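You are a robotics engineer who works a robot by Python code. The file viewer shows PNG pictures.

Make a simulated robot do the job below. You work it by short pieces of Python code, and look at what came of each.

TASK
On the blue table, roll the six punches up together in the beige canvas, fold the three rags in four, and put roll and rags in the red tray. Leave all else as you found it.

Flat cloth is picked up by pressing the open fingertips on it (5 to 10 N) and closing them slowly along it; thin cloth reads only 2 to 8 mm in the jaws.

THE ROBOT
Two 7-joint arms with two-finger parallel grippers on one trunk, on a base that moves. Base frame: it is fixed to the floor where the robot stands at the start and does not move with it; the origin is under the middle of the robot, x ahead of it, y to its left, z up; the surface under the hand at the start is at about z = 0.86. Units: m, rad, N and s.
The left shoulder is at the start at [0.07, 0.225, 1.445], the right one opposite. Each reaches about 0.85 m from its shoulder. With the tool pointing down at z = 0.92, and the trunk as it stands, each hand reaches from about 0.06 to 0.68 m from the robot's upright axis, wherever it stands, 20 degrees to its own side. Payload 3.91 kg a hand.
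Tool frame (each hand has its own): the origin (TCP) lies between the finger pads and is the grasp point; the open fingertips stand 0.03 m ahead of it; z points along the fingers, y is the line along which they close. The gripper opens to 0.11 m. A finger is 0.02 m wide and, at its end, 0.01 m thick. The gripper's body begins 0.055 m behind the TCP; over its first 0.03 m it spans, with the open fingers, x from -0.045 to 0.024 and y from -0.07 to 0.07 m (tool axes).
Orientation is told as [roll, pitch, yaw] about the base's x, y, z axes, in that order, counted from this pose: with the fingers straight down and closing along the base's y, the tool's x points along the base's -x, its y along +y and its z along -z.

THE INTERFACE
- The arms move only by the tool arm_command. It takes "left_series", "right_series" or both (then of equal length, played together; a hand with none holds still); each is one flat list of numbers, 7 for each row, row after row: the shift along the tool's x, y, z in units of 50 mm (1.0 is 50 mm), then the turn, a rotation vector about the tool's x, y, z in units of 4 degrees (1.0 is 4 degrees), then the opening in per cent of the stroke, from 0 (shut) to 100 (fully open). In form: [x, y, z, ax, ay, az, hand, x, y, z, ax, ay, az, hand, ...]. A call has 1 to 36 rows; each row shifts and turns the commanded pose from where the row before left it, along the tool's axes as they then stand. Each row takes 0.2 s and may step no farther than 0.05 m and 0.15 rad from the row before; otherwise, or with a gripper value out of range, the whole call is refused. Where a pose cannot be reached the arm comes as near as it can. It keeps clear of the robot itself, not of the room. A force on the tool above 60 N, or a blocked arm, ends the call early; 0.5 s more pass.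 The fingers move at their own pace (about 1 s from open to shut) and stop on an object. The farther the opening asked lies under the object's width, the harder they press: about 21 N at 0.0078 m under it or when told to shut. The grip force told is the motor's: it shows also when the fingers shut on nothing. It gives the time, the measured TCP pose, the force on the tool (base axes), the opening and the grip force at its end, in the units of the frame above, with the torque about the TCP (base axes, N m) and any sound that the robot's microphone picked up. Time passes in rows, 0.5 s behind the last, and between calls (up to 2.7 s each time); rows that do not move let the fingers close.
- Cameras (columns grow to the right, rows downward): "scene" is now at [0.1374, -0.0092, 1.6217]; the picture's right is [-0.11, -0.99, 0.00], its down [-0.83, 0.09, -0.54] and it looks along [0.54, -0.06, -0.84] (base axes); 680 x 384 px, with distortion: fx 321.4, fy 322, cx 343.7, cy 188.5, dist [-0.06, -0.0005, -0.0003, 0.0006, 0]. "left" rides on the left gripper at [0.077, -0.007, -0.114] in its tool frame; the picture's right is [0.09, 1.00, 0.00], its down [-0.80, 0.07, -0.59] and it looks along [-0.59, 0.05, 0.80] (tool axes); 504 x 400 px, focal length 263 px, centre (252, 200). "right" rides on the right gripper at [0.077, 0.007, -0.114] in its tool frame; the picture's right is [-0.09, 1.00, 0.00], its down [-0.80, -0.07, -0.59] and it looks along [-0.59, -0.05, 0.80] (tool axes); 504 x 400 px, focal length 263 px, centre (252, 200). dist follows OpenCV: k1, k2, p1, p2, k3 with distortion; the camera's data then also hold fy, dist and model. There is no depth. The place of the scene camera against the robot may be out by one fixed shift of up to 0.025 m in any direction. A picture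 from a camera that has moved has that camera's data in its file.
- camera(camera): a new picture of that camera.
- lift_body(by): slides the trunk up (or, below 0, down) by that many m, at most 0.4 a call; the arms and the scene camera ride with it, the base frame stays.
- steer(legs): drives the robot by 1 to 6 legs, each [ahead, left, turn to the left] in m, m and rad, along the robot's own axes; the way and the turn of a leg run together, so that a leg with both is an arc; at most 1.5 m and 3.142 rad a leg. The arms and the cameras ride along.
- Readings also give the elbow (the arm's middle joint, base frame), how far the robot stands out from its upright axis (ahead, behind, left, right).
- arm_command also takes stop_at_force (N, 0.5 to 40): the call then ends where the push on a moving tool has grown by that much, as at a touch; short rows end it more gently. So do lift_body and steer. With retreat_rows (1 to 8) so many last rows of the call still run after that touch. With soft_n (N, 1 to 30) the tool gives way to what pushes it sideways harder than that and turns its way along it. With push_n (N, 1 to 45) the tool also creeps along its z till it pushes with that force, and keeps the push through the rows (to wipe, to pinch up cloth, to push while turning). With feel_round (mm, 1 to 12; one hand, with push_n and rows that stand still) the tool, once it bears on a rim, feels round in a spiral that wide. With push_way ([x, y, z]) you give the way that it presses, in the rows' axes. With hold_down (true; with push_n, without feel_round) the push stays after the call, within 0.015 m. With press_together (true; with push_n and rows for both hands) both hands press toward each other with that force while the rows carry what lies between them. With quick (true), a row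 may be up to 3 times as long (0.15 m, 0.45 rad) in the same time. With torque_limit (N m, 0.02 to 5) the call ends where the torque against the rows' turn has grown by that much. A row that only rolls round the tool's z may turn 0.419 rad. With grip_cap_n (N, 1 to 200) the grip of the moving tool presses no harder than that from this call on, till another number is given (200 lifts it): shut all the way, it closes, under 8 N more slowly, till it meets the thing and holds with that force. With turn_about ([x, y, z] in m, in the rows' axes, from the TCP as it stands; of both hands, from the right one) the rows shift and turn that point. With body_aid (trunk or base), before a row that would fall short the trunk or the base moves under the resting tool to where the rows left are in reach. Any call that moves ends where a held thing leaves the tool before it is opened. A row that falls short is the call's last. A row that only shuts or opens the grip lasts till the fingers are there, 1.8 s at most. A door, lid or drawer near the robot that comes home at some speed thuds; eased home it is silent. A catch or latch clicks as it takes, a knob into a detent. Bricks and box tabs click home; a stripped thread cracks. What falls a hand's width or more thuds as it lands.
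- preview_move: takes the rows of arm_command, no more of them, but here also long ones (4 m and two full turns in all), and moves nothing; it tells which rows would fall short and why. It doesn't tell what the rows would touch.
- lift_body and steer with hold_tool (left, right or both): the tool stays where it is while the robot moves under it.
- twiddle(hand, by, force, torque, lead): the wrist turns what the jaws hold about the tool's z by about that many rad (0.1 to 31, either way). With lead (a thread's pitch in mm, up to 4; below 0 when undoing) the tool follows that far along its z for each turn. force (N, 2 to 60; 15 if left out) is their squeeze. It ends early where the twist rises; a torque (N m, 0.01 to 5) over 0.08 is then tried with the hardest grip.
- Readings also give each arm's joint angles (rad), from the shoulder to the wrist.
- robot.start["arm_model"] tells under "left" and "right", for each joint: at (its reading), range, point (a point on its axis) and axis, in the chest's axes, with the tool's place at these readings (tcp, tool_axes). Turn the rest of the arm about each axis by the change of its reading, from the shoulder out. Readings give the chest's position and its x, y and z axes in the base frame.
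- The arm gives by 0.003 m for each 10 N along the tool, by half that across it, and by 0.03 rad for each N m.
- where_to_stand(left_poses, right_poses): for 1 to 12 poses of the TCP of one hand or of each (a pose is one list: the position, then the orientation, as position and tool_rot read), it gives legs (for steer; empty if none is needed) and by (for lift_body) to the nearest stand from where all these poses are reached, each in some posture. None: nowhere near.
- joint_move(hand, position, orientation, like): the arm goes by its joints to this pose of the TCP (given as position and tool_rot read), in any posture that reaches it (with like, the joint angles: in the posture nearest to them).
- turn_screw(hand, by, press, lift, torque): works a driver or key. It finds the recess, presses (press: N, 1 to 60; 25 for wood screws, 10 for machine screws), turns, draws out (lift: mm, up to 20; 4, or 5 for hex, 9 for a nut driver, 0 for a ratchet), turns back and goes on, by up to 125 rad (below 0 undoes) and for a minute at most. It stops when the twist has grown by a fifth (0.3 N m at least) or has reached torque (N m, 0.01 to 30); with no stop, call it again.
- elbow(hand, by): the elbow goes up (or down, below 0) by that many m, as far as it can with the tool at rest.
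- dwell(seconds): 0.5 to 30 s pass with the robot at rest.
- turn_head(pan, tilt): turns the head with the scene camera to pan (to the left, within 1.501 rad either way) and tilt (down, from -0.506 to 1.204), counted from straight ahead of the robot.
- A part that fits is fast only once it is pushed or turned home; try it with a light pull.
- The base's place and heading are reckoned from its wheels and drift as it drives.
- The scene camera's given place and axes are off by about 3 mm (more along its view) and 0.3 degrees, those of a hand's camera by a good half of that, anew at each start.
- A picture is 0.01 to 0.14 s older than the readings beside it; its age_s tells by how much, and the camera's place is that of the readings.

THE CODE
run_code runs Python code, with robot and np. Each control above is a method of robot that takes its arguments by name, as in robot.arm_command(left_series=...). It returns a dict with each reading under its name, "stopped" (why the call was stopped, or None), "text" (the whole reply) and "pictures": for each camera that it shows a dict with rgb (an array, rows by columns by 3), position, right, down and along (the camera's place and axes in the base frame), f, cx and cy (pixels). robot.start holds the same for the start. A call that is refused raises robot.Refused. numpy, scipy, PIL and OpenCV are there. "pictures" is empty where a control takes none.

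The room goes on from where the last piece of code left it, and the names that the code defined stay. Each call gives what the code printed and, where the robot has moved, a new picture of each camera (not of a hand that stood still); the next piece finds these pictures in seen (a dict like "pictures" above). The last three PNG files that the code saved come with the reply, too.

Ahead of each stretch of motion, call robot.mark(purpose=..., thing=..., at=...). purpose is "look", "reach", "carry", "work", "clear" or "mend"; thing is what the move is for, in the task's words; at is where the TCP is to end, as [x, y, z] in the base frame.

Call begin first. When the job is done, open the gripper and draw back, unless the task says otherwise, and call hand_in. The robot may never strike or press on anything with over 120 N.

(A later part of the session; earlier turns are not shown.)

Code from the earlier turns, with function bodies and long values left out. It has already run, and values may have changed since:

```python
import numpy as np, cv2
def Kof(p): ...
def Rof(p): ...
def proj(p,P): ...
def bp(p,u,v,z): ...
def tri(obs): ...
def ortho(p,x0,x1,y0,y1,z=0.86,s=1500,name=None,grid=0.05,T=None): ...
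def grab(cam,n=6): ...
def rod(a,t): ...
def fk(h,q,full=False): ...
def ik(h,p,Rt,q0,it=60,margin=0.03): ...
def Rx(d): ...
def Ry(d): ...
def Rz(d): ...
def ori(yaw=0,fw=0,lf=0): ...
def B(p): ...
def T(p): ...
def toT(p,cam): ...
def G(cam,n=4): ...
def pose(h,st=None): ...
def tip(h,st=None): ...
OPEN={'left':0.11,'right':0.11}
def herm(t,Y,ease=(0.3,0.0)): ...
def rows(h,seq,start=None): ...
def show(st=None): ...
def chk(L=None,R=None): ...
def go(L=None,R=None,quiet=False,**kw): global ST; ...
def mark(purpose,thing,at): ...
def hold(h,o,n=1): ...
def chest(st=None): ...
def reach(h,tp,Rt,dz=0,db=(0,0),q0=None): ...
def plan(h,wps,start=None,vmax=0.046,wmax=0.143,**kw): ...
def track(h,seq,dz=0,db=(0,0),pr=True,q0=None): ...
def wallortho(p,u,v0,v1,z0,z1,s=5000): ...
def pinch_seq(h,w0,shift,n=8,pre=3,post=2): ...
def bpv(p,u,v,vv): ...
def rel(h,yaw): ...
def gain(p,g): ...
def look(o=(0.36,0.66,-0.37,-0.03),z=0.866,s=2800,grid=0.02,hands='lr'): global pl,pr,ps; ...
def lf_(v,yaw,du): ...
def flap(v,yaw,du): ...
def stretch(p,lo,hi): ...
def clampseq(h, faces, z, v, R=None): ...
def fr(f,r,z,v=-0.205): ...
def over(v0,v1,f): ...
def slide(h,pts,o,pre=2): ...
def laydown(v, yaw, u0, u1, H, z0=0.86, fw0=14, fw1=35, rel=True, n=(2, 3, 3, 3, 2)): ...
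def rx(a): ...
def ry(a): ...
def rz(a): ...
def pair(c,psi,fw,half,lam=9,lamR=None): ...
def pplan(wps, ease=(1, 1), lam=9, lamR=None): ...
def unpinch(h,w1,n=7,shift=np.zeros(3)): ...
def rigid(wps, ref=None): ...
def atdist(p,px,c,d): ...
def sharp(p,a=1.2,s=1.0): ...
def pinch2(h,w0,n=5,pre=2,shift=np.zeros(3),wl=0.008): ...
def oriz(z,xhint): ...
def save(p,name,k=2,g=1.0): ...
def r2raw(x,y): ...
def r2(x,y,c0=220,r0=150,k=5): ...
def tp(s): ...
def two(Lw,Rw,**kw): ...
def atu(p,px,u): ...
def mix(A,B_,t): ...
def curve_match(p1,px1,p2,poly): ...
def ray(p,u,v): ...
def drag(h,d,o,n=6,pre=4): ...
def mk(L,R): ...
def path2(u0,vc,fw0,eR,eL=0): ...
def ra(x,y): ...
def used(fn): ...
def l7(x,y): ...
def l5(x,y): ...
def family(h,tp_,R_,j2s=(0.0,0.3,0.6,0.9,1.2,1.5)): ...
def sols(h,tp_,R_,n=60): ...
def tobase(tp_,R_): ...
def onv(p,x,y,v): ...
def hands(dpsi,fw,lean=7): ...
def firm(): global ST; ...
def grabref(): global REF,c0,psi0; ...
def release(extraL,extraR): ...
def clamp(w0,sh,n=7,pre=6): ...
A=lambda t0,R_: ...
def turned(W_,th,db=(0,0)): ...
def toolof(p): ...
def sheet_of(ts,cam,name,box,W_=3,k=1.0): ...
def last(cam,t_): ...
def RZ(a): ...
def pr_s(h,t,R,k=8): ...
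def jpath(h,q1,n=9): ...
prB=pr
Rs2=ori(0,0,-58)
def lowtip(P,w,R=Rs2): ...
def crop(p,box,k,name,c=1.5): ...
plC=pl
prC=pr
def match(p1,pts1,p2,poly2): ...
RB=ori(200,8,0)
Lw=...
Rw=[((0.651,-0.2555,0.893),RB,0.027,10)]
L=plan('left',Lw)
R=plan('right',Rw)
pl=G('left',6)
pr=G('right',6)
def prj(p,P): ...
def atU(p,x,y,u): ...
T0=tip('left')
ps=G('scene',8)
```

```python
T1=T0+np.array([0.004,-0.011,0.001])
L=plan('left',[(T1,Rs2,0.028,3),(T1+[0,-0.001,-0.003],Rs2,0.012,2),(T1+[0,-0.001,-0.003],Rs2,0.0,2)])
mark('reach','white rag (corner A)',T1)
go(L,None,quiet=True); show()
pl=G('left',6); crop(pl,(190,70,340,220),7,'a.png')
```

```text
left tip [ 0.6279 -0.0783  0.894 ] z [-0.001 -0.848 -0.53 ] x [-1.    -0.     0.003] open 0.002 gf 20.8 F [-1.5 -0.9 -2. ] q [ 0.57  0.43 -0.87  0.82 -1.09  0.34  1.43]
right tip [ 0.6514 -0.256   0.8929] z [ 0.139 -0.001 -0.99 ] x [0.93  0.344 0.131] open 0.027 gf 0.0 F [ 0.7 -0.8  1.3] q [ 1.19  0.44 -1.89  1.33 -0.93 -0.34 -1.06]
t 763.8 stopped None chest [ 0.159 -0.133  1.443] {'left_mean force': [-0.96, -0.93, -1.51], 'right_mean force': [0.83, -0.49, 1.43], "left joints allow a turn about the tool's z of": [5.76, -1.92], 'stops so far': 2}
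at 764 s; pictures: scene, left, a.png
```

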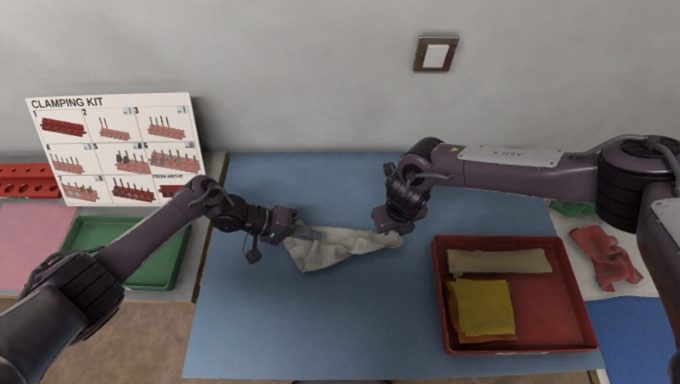

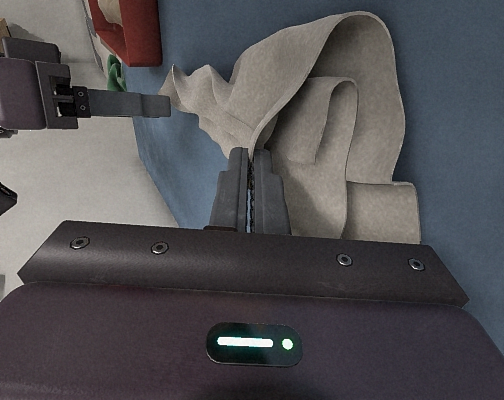

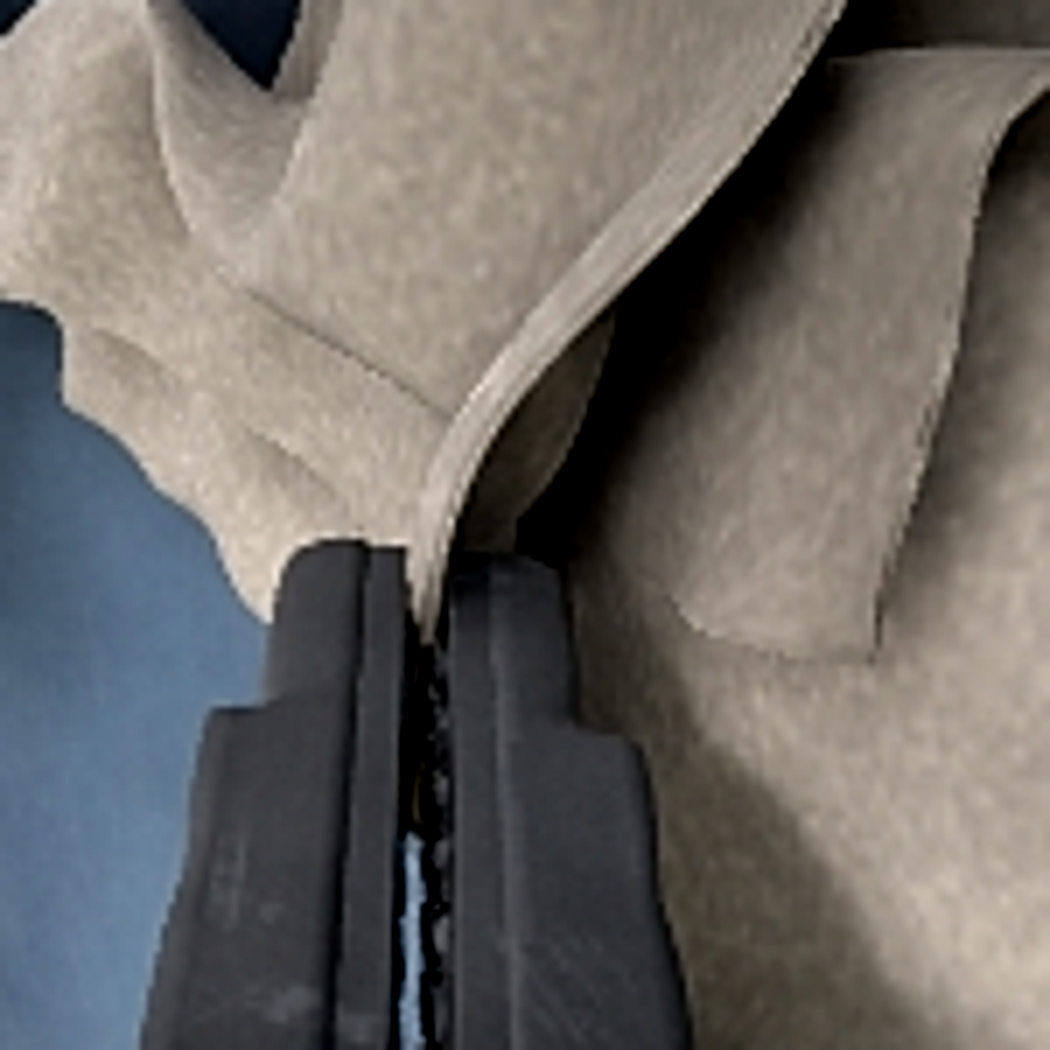

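```python
pr=G('right',6); crop(pr,(160,50,340,230),6,'b.png')
ps=G('scene',8); crop(ps,(350,200,430,270),13,'a.png')
import dis
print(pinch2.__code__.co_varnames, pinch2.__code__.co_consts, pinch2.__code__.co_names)
```

```text
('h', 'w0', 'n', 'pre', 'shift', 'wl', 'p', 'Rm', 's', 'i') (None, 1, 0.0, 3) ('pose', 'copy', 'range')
at 764 s; pictures: b.png, a.png
```

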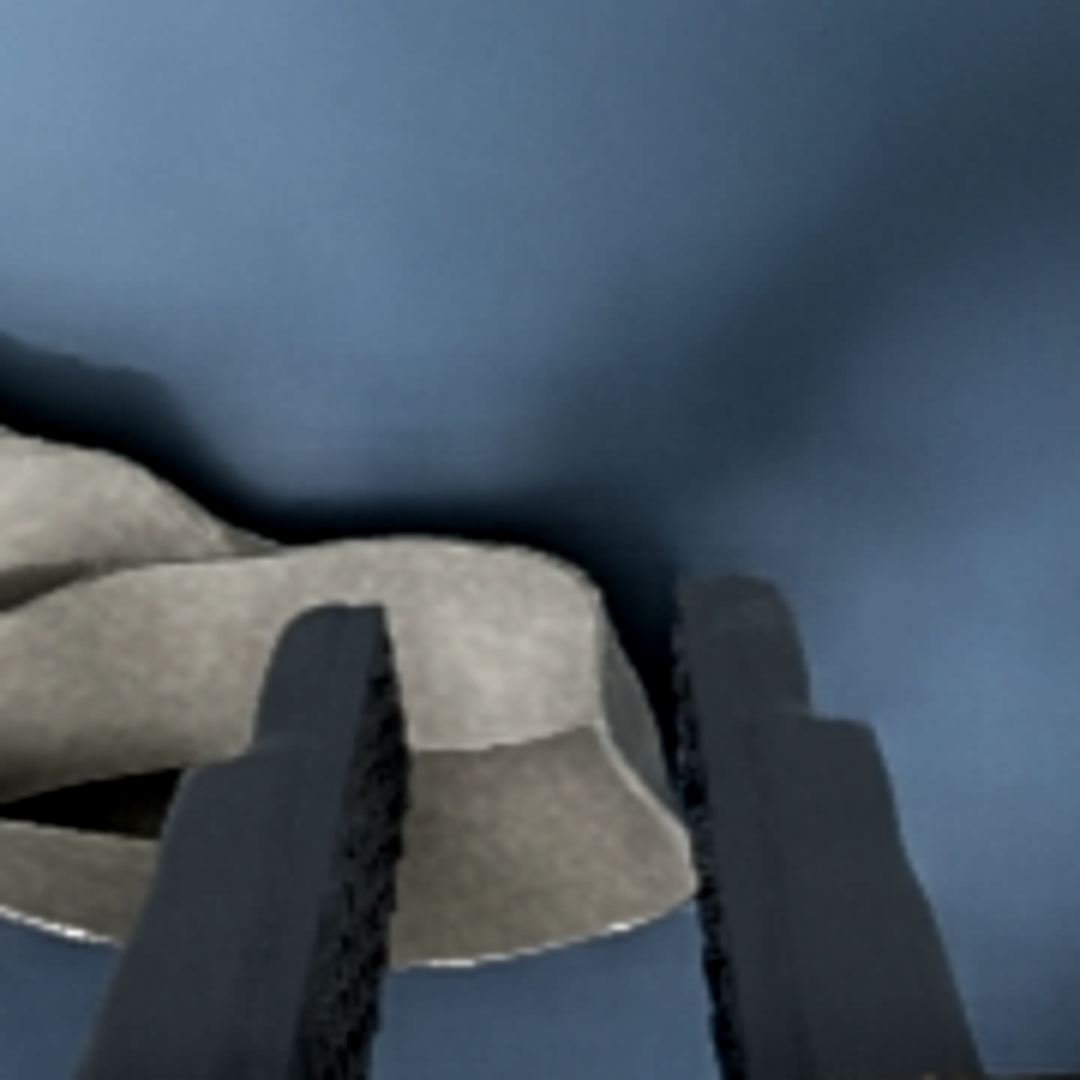

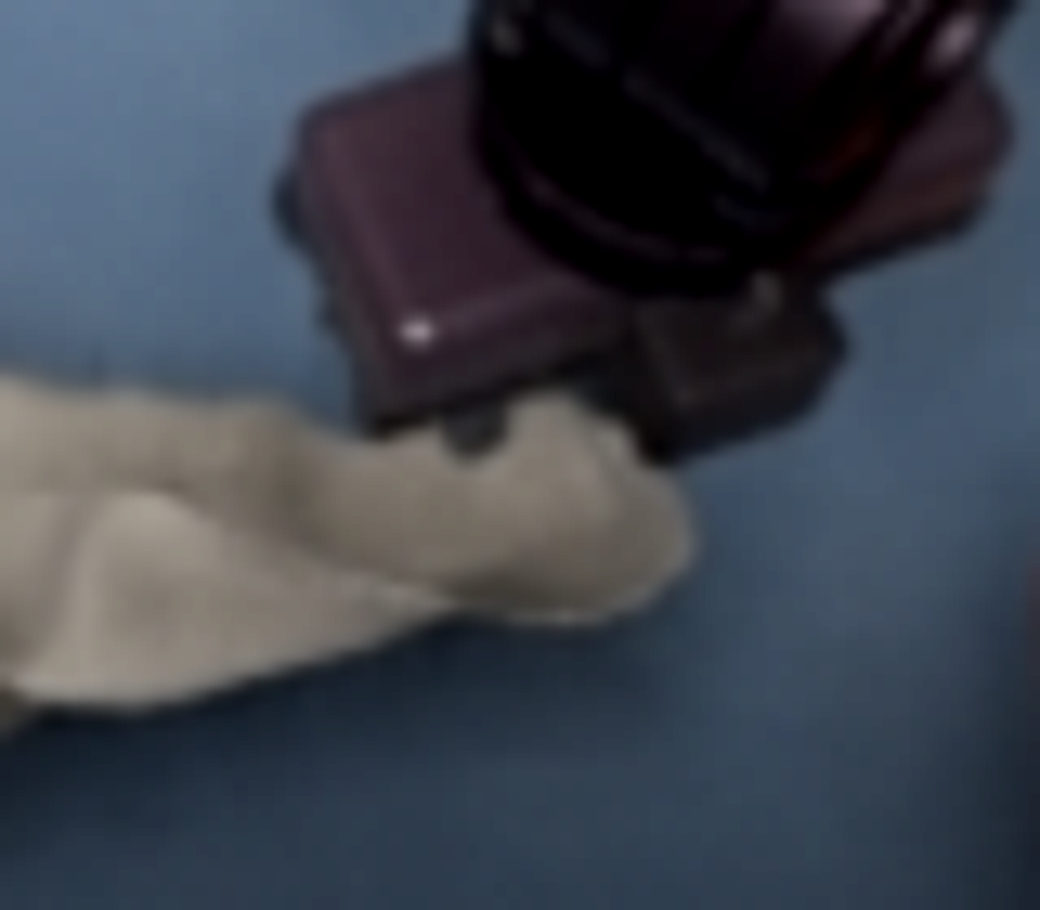

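```python
for nm,(x,y) in dict(c=(260,148),b1=(266,163),b2=(271,180),top=(260,170.5),e1=(268,183),e2=(276,194),h=(240,140),h2=(215,141)).items():
    print(nm,[np.round(bp(pr,x,y,z),3).tolist() for z in (0.863,0.872,0.881)])
RBy=RB[:,1]; RBx=RB[:,0]
c=np.array([0.650,-0.2575,0.862])
for s in (1,-1): print(np.round(c+s*0.015*RBy+0.01*RBx,3),np.round(c+s*0.015*RBy-0.01*RBx,3))
```

```text
c [[0.653, -0.262, 0.863], [0.656, -0.261, 0.872], [0.658, -0.26, 0.881]]
b1 [[0.643, -0.27, 0.863], [0.646, -0.268, 0.872], [0.649, -0.266, 0.881]]
b2 [[0.631, -0.277, 0.863], [0.634, -0.275, 0.872], [0.638, -0.273, 0.881]]
top [[0.636, -0.267, 0.863], [0.64, -0.266, 0.872], [0.643, -0.264, 0.881]]
e1 [[0.628, -0.276, 0.863], [0.632, -0.274, 0.872], [0.635, -0.272, 0.881]]
e2 [[0.62, -0.285, 0.863], [0.624, -0.282, 0.872], [0.628, -0.28, 0.881]]
h [[0.655, -0.247, 0.863], [0.658, -0.246, 0.872], [0.66, -0.246, 0.881]]
h2 [[0.65, -0.23, 0.863], [0.653, -0.23, 0.872], [0.655, -0.231, 0.881]]
[ 0.664 -0.268  0.864] [ 0.646 -0.275  0.861]
[ 0.654 -0.24   0.863] [ 0.636 -0.247  0.86 ]
at 764 s; pictures: none, as the robot has not moved
```

```python
RB=ori(208,8,0); cB=np.array([0.6425,-0.2665,0.8645])
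R=plan('right',[(cB+[-0.002,0,0.022],RB,0.023,2),(cB,RB,0.023,3),(cB,RB,0.010,2),(cB,RB,0.0,2)])
mark('reach','white rag (corner B)',cB)
go(None,R,quiet=True); show()
pr=G('right',6); crop(pr,(160,50,340,230),6,'b.png')
```

```text
left tip [ 0.6279 -0.078   0.894 ] z [-0.001 -0.848 -0.53 ] x [-1.    -0.     0.003] open 0.002 gf 20.9 F [-1.  -1.1 -2.2] q [ 0.57  0.43 -0.87  0.81 -1.09  0.34  1.43]
right tip [ 0.642  -0.2661  0.865 ] z [ 0.141 -0.002 -0.99 ] x [0.875 0.469 0.124] open 0.0075 gf 8.0 F [0.2 0.3 2. ] q [ 1.16  0.44 -1.95  1.3  -0.84 -0.32 -1.22]
t 771.7 stopped None chest [ 0.159 -0.133  1.443] {'left_mean force': [-0.55, -1.39, -2.2], 'right_mean force': [0.0, 0.31, 1.68], "right joints allow a turn about the tool's z of": [6.283, -2.094], 'stops so far': 2}
at 772 s; pictures: scene, right, b.png
```

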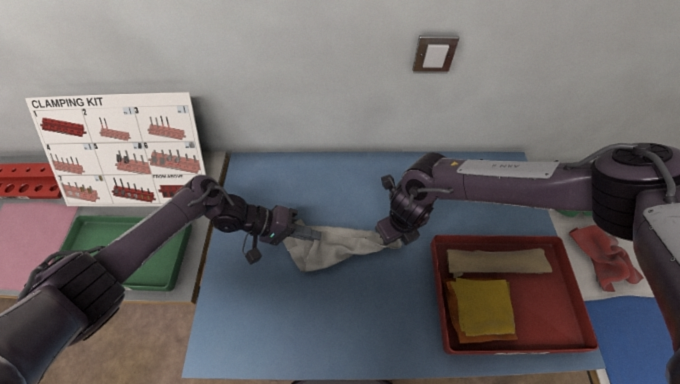

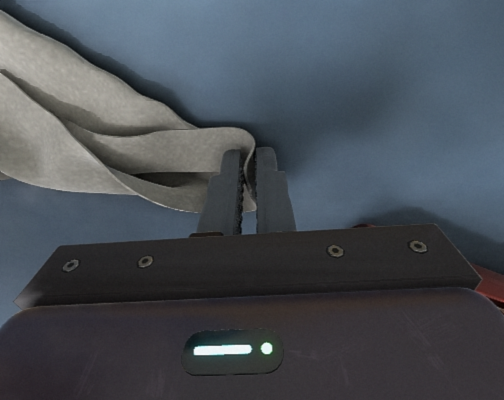

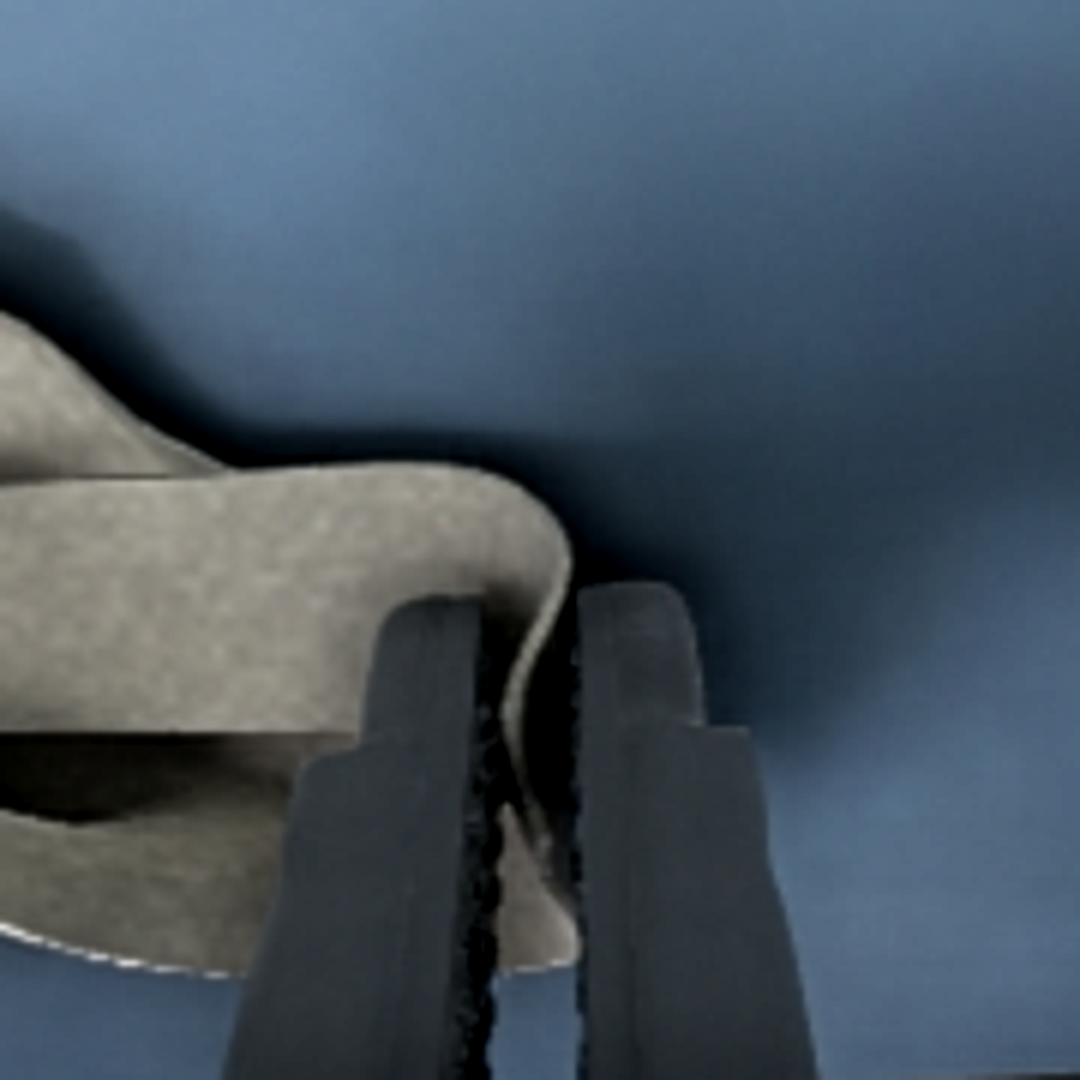

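```python
ST=robot.arm_command(right_series=[0,0,0,0,0,0,3.0]+[0]*14); OPEN['right']=0.0; show()
pr=G('right',6); crop(pr,(160,50,340,230),6,'b.png')
```

```text
left tip [ 0.6278 -0.078   0.894 ] z [-0.001 -0.848 -0.53 ] x [-1.    -0.     0.003] open 0.002 gf 21.0 F [-1.  -1.2 -2.2] q [ 0.57  0.43 -0.87  0.81 -1.09  0.34  1.43]
right tip [ 0.642  -0.266   0.8651] z [ 0.139 -0.003 -0.99 ] x [0.875 0.469 0.122] open 0.0065 gf 21.2 F [-0.3  0.5  2.4] q [ 1.16  0.43 -1.95  1.3  -0.85 -0.32 -1.22]
t 772.7 stopped None chest [ 0.159 -0.133  1.443] {'left_mean force': [-0.53, -1.41, -2.21], 'right_mean force': [-0.06, 0.13, 2.39], "right joints allow a turn about the tool's z of": [6.283, -2.094], 'stops so far': 2}
at 773 s; pictures: scene, b.png
```

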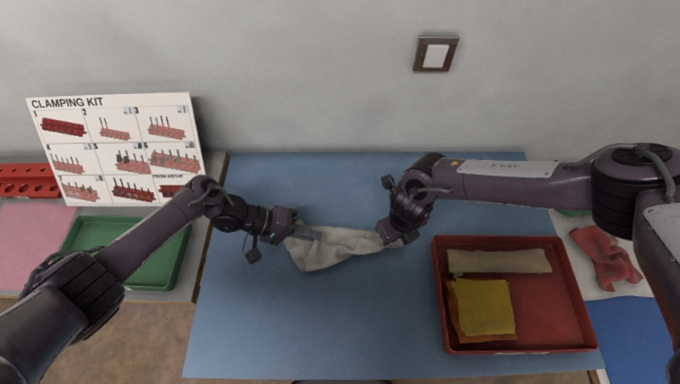

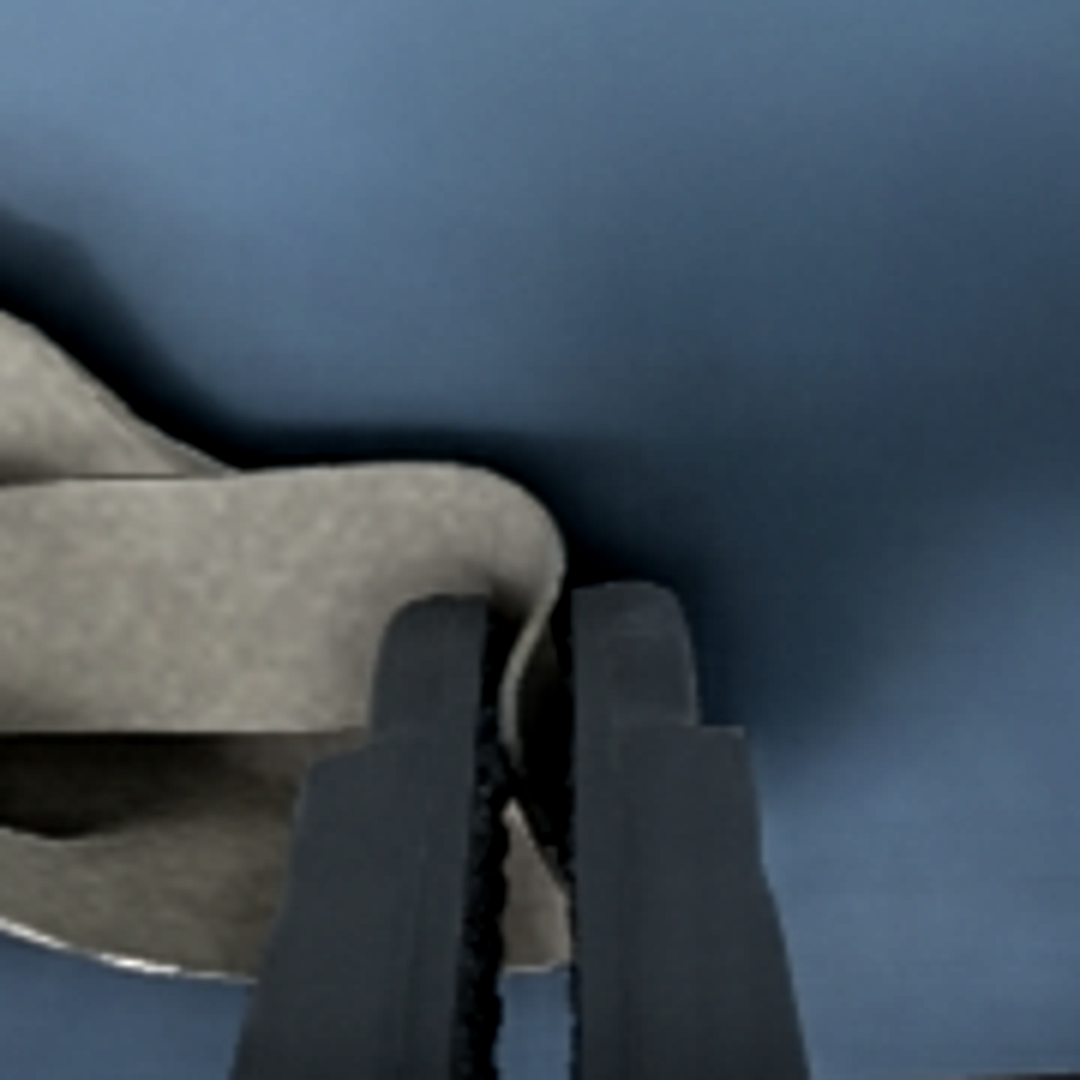

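```python
RL1=ori(-90,15,-30); RR1=ori(90,15,25)
Lw=[((0.615,-0.062,0.97),mix(Rs2,RL1,0.35),0,6),((0.55,-0.022,1.16),RL1,0,11)]
Rw=[((0.625,-0.262,0.96),mix(RB,RR1,0.35),0,6),((0.55,-0.247,1.16),RR1,0,11)]
L=plan('left',Lw); R=plan('right',Rw); print(len(L),len(R))
print('short' in chk(L,R)['text'])
print(np.round(np.array(track('left',L,pr=False))[[0,5,10,-1]],2)); print(np.round(np.array(track('right',R,pr=False))[[0,5,10,-1]],2))
```

```text
17 17
left 17 rows; max step 0.023 m 0.111 rad
right 17 rows; max step 0.023 m 0.141 rad
every row is in reach
False
[[ 0.58  0.46 -0.88  0.89 -1.09  0.3   1.4   0.  ]
 [ 0.56  0.68 -0.88  1.4  -1.08  0.08  1.28  0.01]
 [ 0.61  0.92 -0.85  1.91 -1.13 -0.11  1.17  0.01]
 [ 0.71  1.13 -0.76  2.34 -1.21 -0.2   1.02  0.  ]]
[[ 1.16  0.46 -1.9   1.31 -0.88 -0.3  -1.13  0.  ]
 [ 1.16  0.68 -1.65  1.58 -1.04 -0.25 -0.53  0.  ]
 [ 1.15  0.94 -1.43  1.96 -1.13 -0.2   0.23  0.  ]
 [ 1.18  1.16 -1.24  2.35 -1.15 -0.2   1.14  0.01]]
at 773 s; pictures: scene
```

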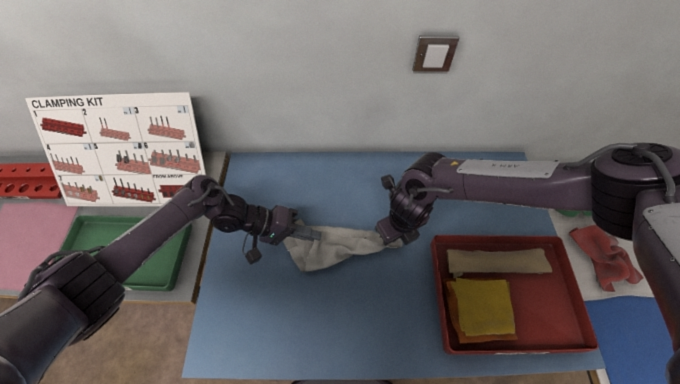

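```python
mark('mend','white rag (lift by two corners to open it)',(0.55,-0.135,1.16))
go(L,R,quiet=True); show()
ps=G('scene',6); crop(ps,(220,120,460,330),5,'a.png',1.3)
```

```text
left tip [ 0.5486 -0.0233  1.1604] z [ 0.26  -0.483 -0.836] x [ 0.     0.866 -0.5  ] open 0.002 gf 21.1 F [-1.6 -3.4 -2.2] q [ 0.7   1.14 -0.76  2.35 -1.2  -0.21  1.03]
right tip [ 0.5491 -0.2473  1.16  ] z [ 0.256  0.415 -0.873] x [ 0.003 -0.903 -0.429] open 0.002 gf 21.1 F [0.9 1.5 1.2] q [ 1.16  1.17 -1.23  2.35 -1.14 -0.19  1.13]
t 776.6 stopped None chest [ 0.157 -0.134  1.444] {"left joints allow a turn about the tool's z of": [4.014, -1.92], "right joints allow a turn about the tool's z of": [1.92, -4.189], 'stops so far': 2}
at 777 s; pictures: scene, right, left, a.png
```

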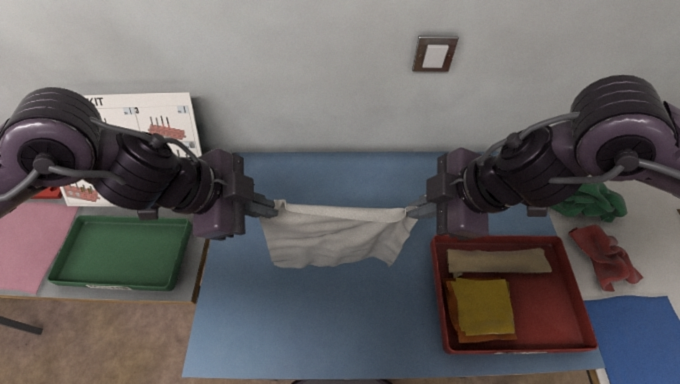

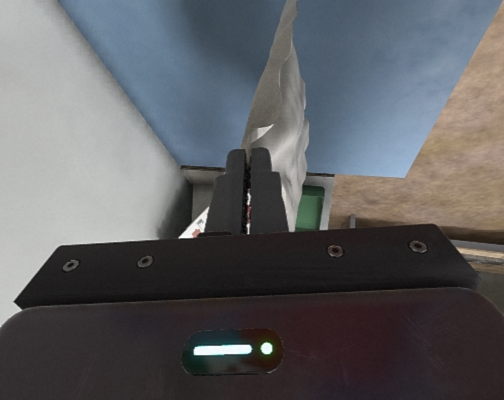

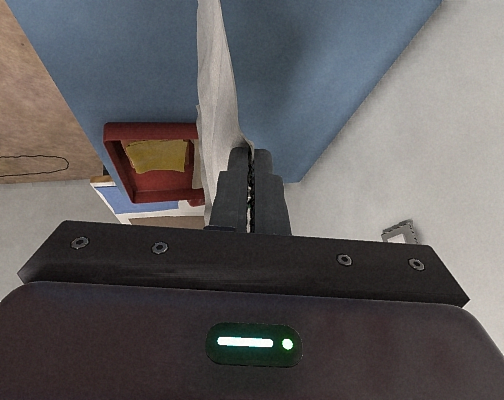

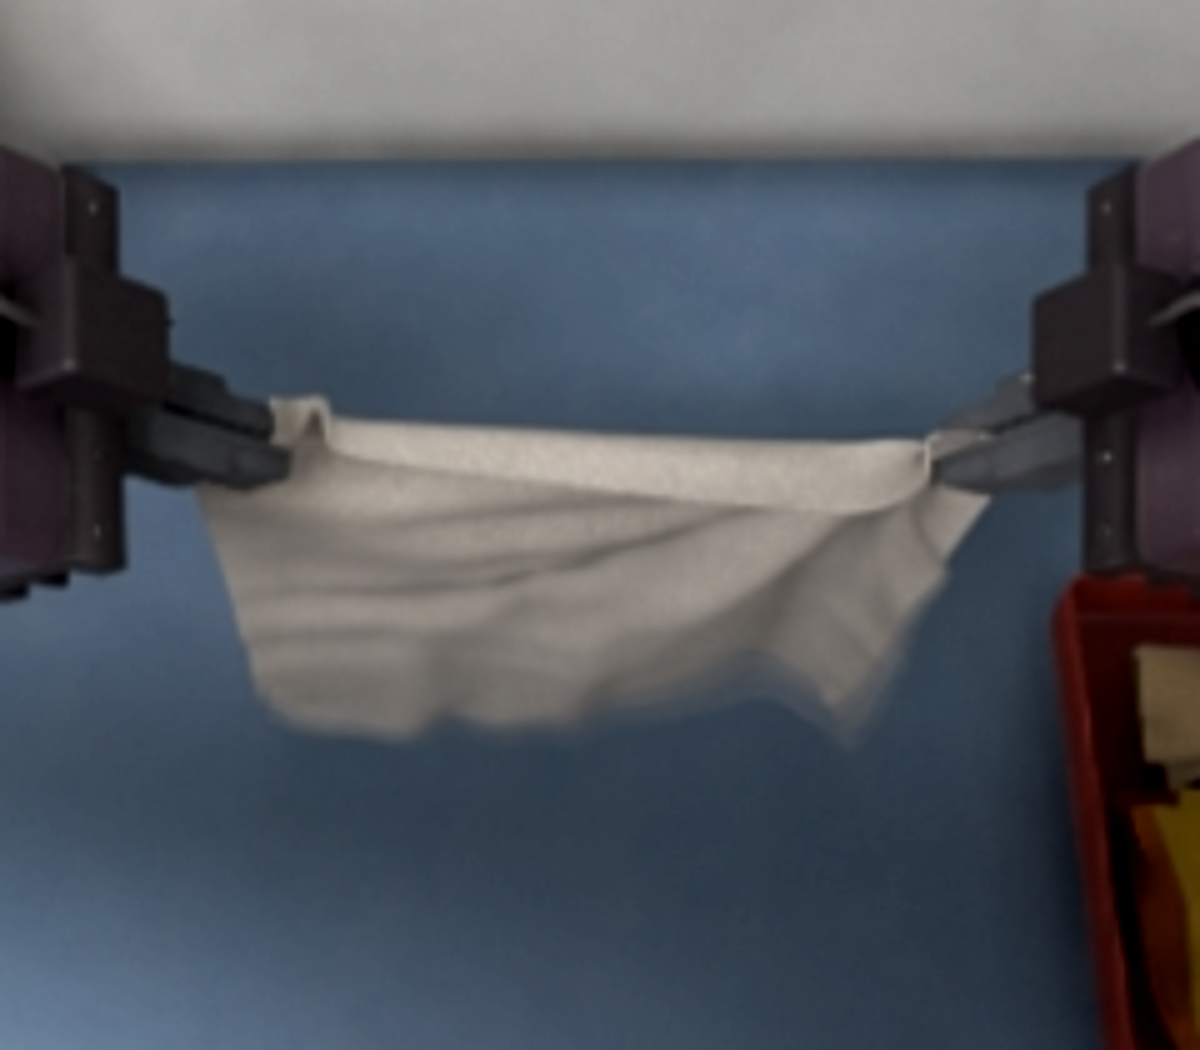

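```python
ST=robot.dwell(seconds=1.0)
ps=G('scene',8); crop(ps,(240,175,440,285),6,'a.png',1.4)
pr=G('right',6); pl=G('left',6)
crop(pr,(190,0,350,200),6,'b.png',1.4); crop(pl,(160,0,320,200),6,'c.png',1.4)
```

```text
at 780 s; pictures: scene, a.png, b.png, c.png
```

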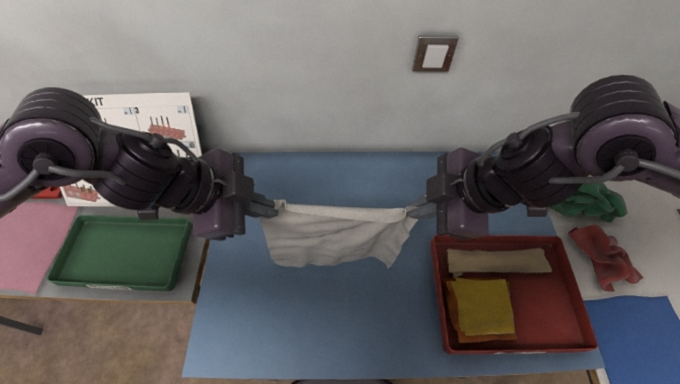

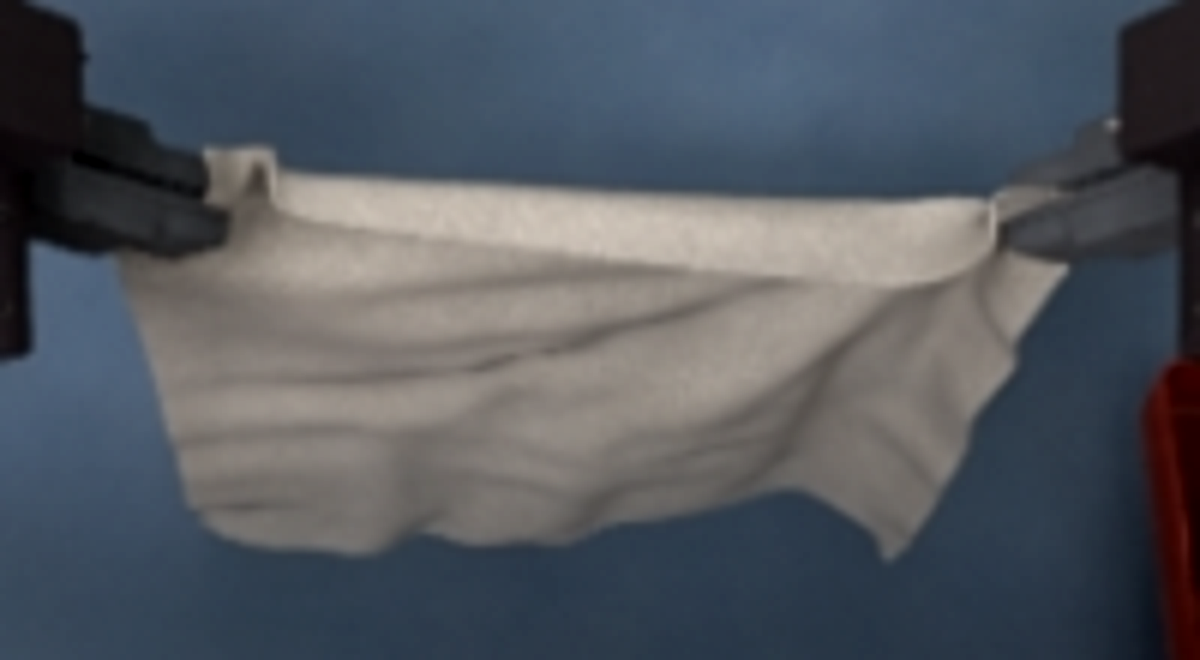

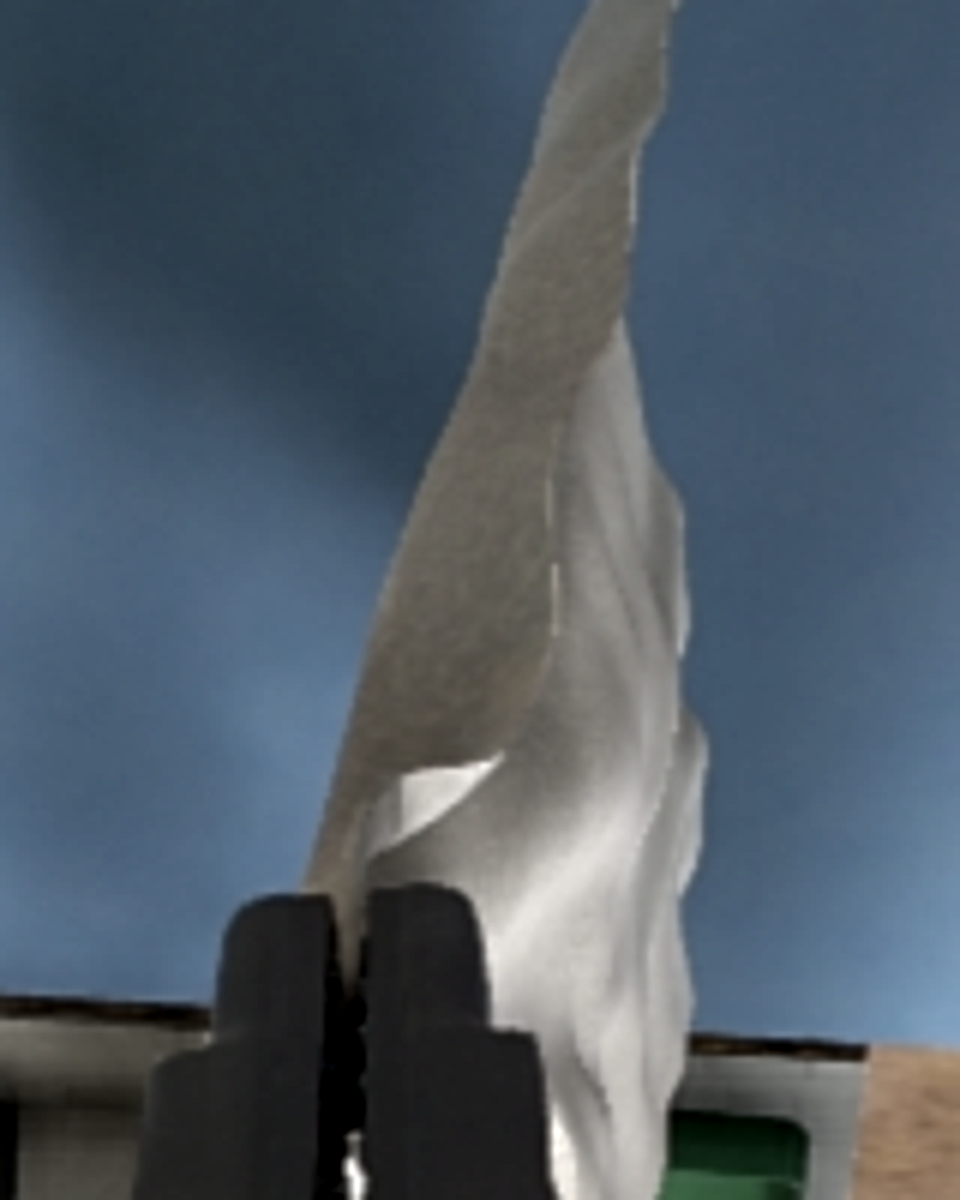

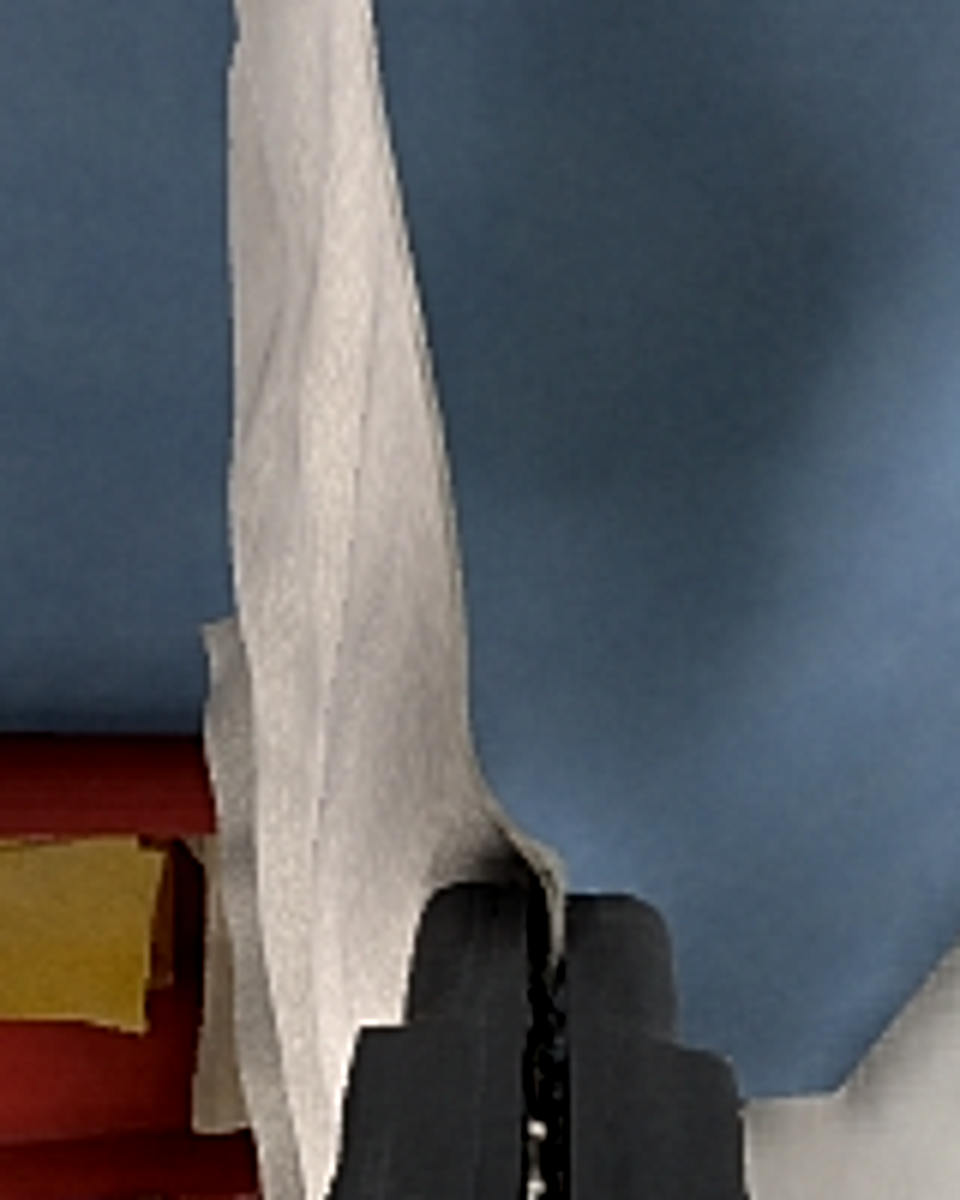

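```python
def pairw(pts,vl=-0.021,vr=-0.249,ll=-42,lr=30):
    Lw=[((u,vl,z),ori(-90,fw,ll),0,n) for u,z,fw,n in pts]
    Rw=[((u,vr,z),ori(90,fw,lr),0,n) for u,z,fw,n in pts]
    return plan('left',Lw),plan('right',Rw)
pts=[(0.58,1.158,15,2),(0.69,1.15,15,5),(0.72,1.14,15,3),(0.715,1.128,15,2),(0.66,1.098,18,4),(0.60,1.055,20,4),(0.55,1.015,20,4),(0.525,0.992,18,3)]
L,R=pairw(pts); print(len(L),len(R)); print('short' in chk(L,R)['text'])
print(np.round(np.array(track('left',L,pr=False))[[0,9,15,-1]],2)); print(np.round(np.array(track('right',R,pr=False))[[0,9,15,-1]],2))
print([np.round(bp(ps,x,y,0.90),3) for x,y in [(273,261),(302,267),(388,268)]])
```

```text
27 27
left 27 rows; max step 0.025 m 0.128 rad
right 27 rows; max step 0.025 m 0.050 rad
every row is in reach
False
[[ 0.6   1.21 -0.72  2.28 -1.02 -0.09  0.91  0.09]
 [ 0.86  0.83 -0.84  1.6  -1.12  0.02  0.59  0.11]
 [ 0.61  0.99 -0.81  1.86 -0.9  -0.06  0.6   0.01]
 [ 0.17  1.17 -0.93  2.05 -0.43 -0.14  0.37  0.07]]
[[ 1.13  1.19 -1.23  2.29 -1.07 -0.15  1.06  0.01]
 [ 1.22  0.86 -1.27  1.65 -1.07 -0.02  0.77  0.1 ]
 [ 1.06  1.01 -1.3   1.91 -0.9  -0.17  0.79  0.01]
 [ 0.72  1.18 -1.49  2.12 -0.43 -0.38  0.54  0.07]]
[array([0.566, 0.026, 0.9  ]), array([ 0.552, -0.043,  0.9  ]), array([ 0.549, -0.242,  0.9  ])]
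at 780 s; pictures: scene
```

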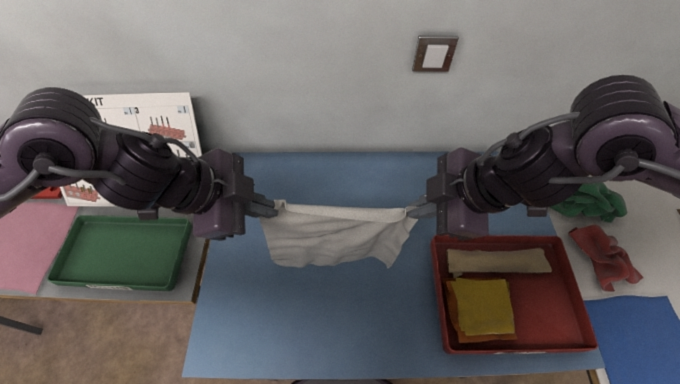

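```python
mark('work','white rag (lay the lower half for the first fold)',(0.525,-0.135,0.992))
go(L,R,quiet=True); show()
look(o=(0.45,0.80,-0.33,0.08),z=0.864,s=2600,hands='lr')
```

```text
left tip [ 0.525  -0.0215  0.9919] z [ 0.308 -0.643 -0.701] x [ 0.007  0.738 -0.674] open 0.002 gf 21.3 F [-1.1 -4.9 -1.4] q [ 0.18  1.18 -0.95  2.05 -0.41 -0.13  0.37]
right tip [ 0.5243 -0.2492  0.9925] z [ 0.31   0.474 -0.824] x [-0.001 -0.867 -0.499] open 0.002 gf 21.4 F [1.3 2.9 1.7] q [ 0.74  1.19 -1.51  2.14 -0.42 -0.39  0.54]
t 785.7 stopped None chest [ 0.156 -0.134  1.443] {"left joints allow a turn about the tool's z of": [3.491, -2.967], "right joints allow a turn about the tool's z of": [2.443, -3.665], 'stops so far': 2}
at 786 s; pictures: scene, right, left, o.png, l.png, r.png
```

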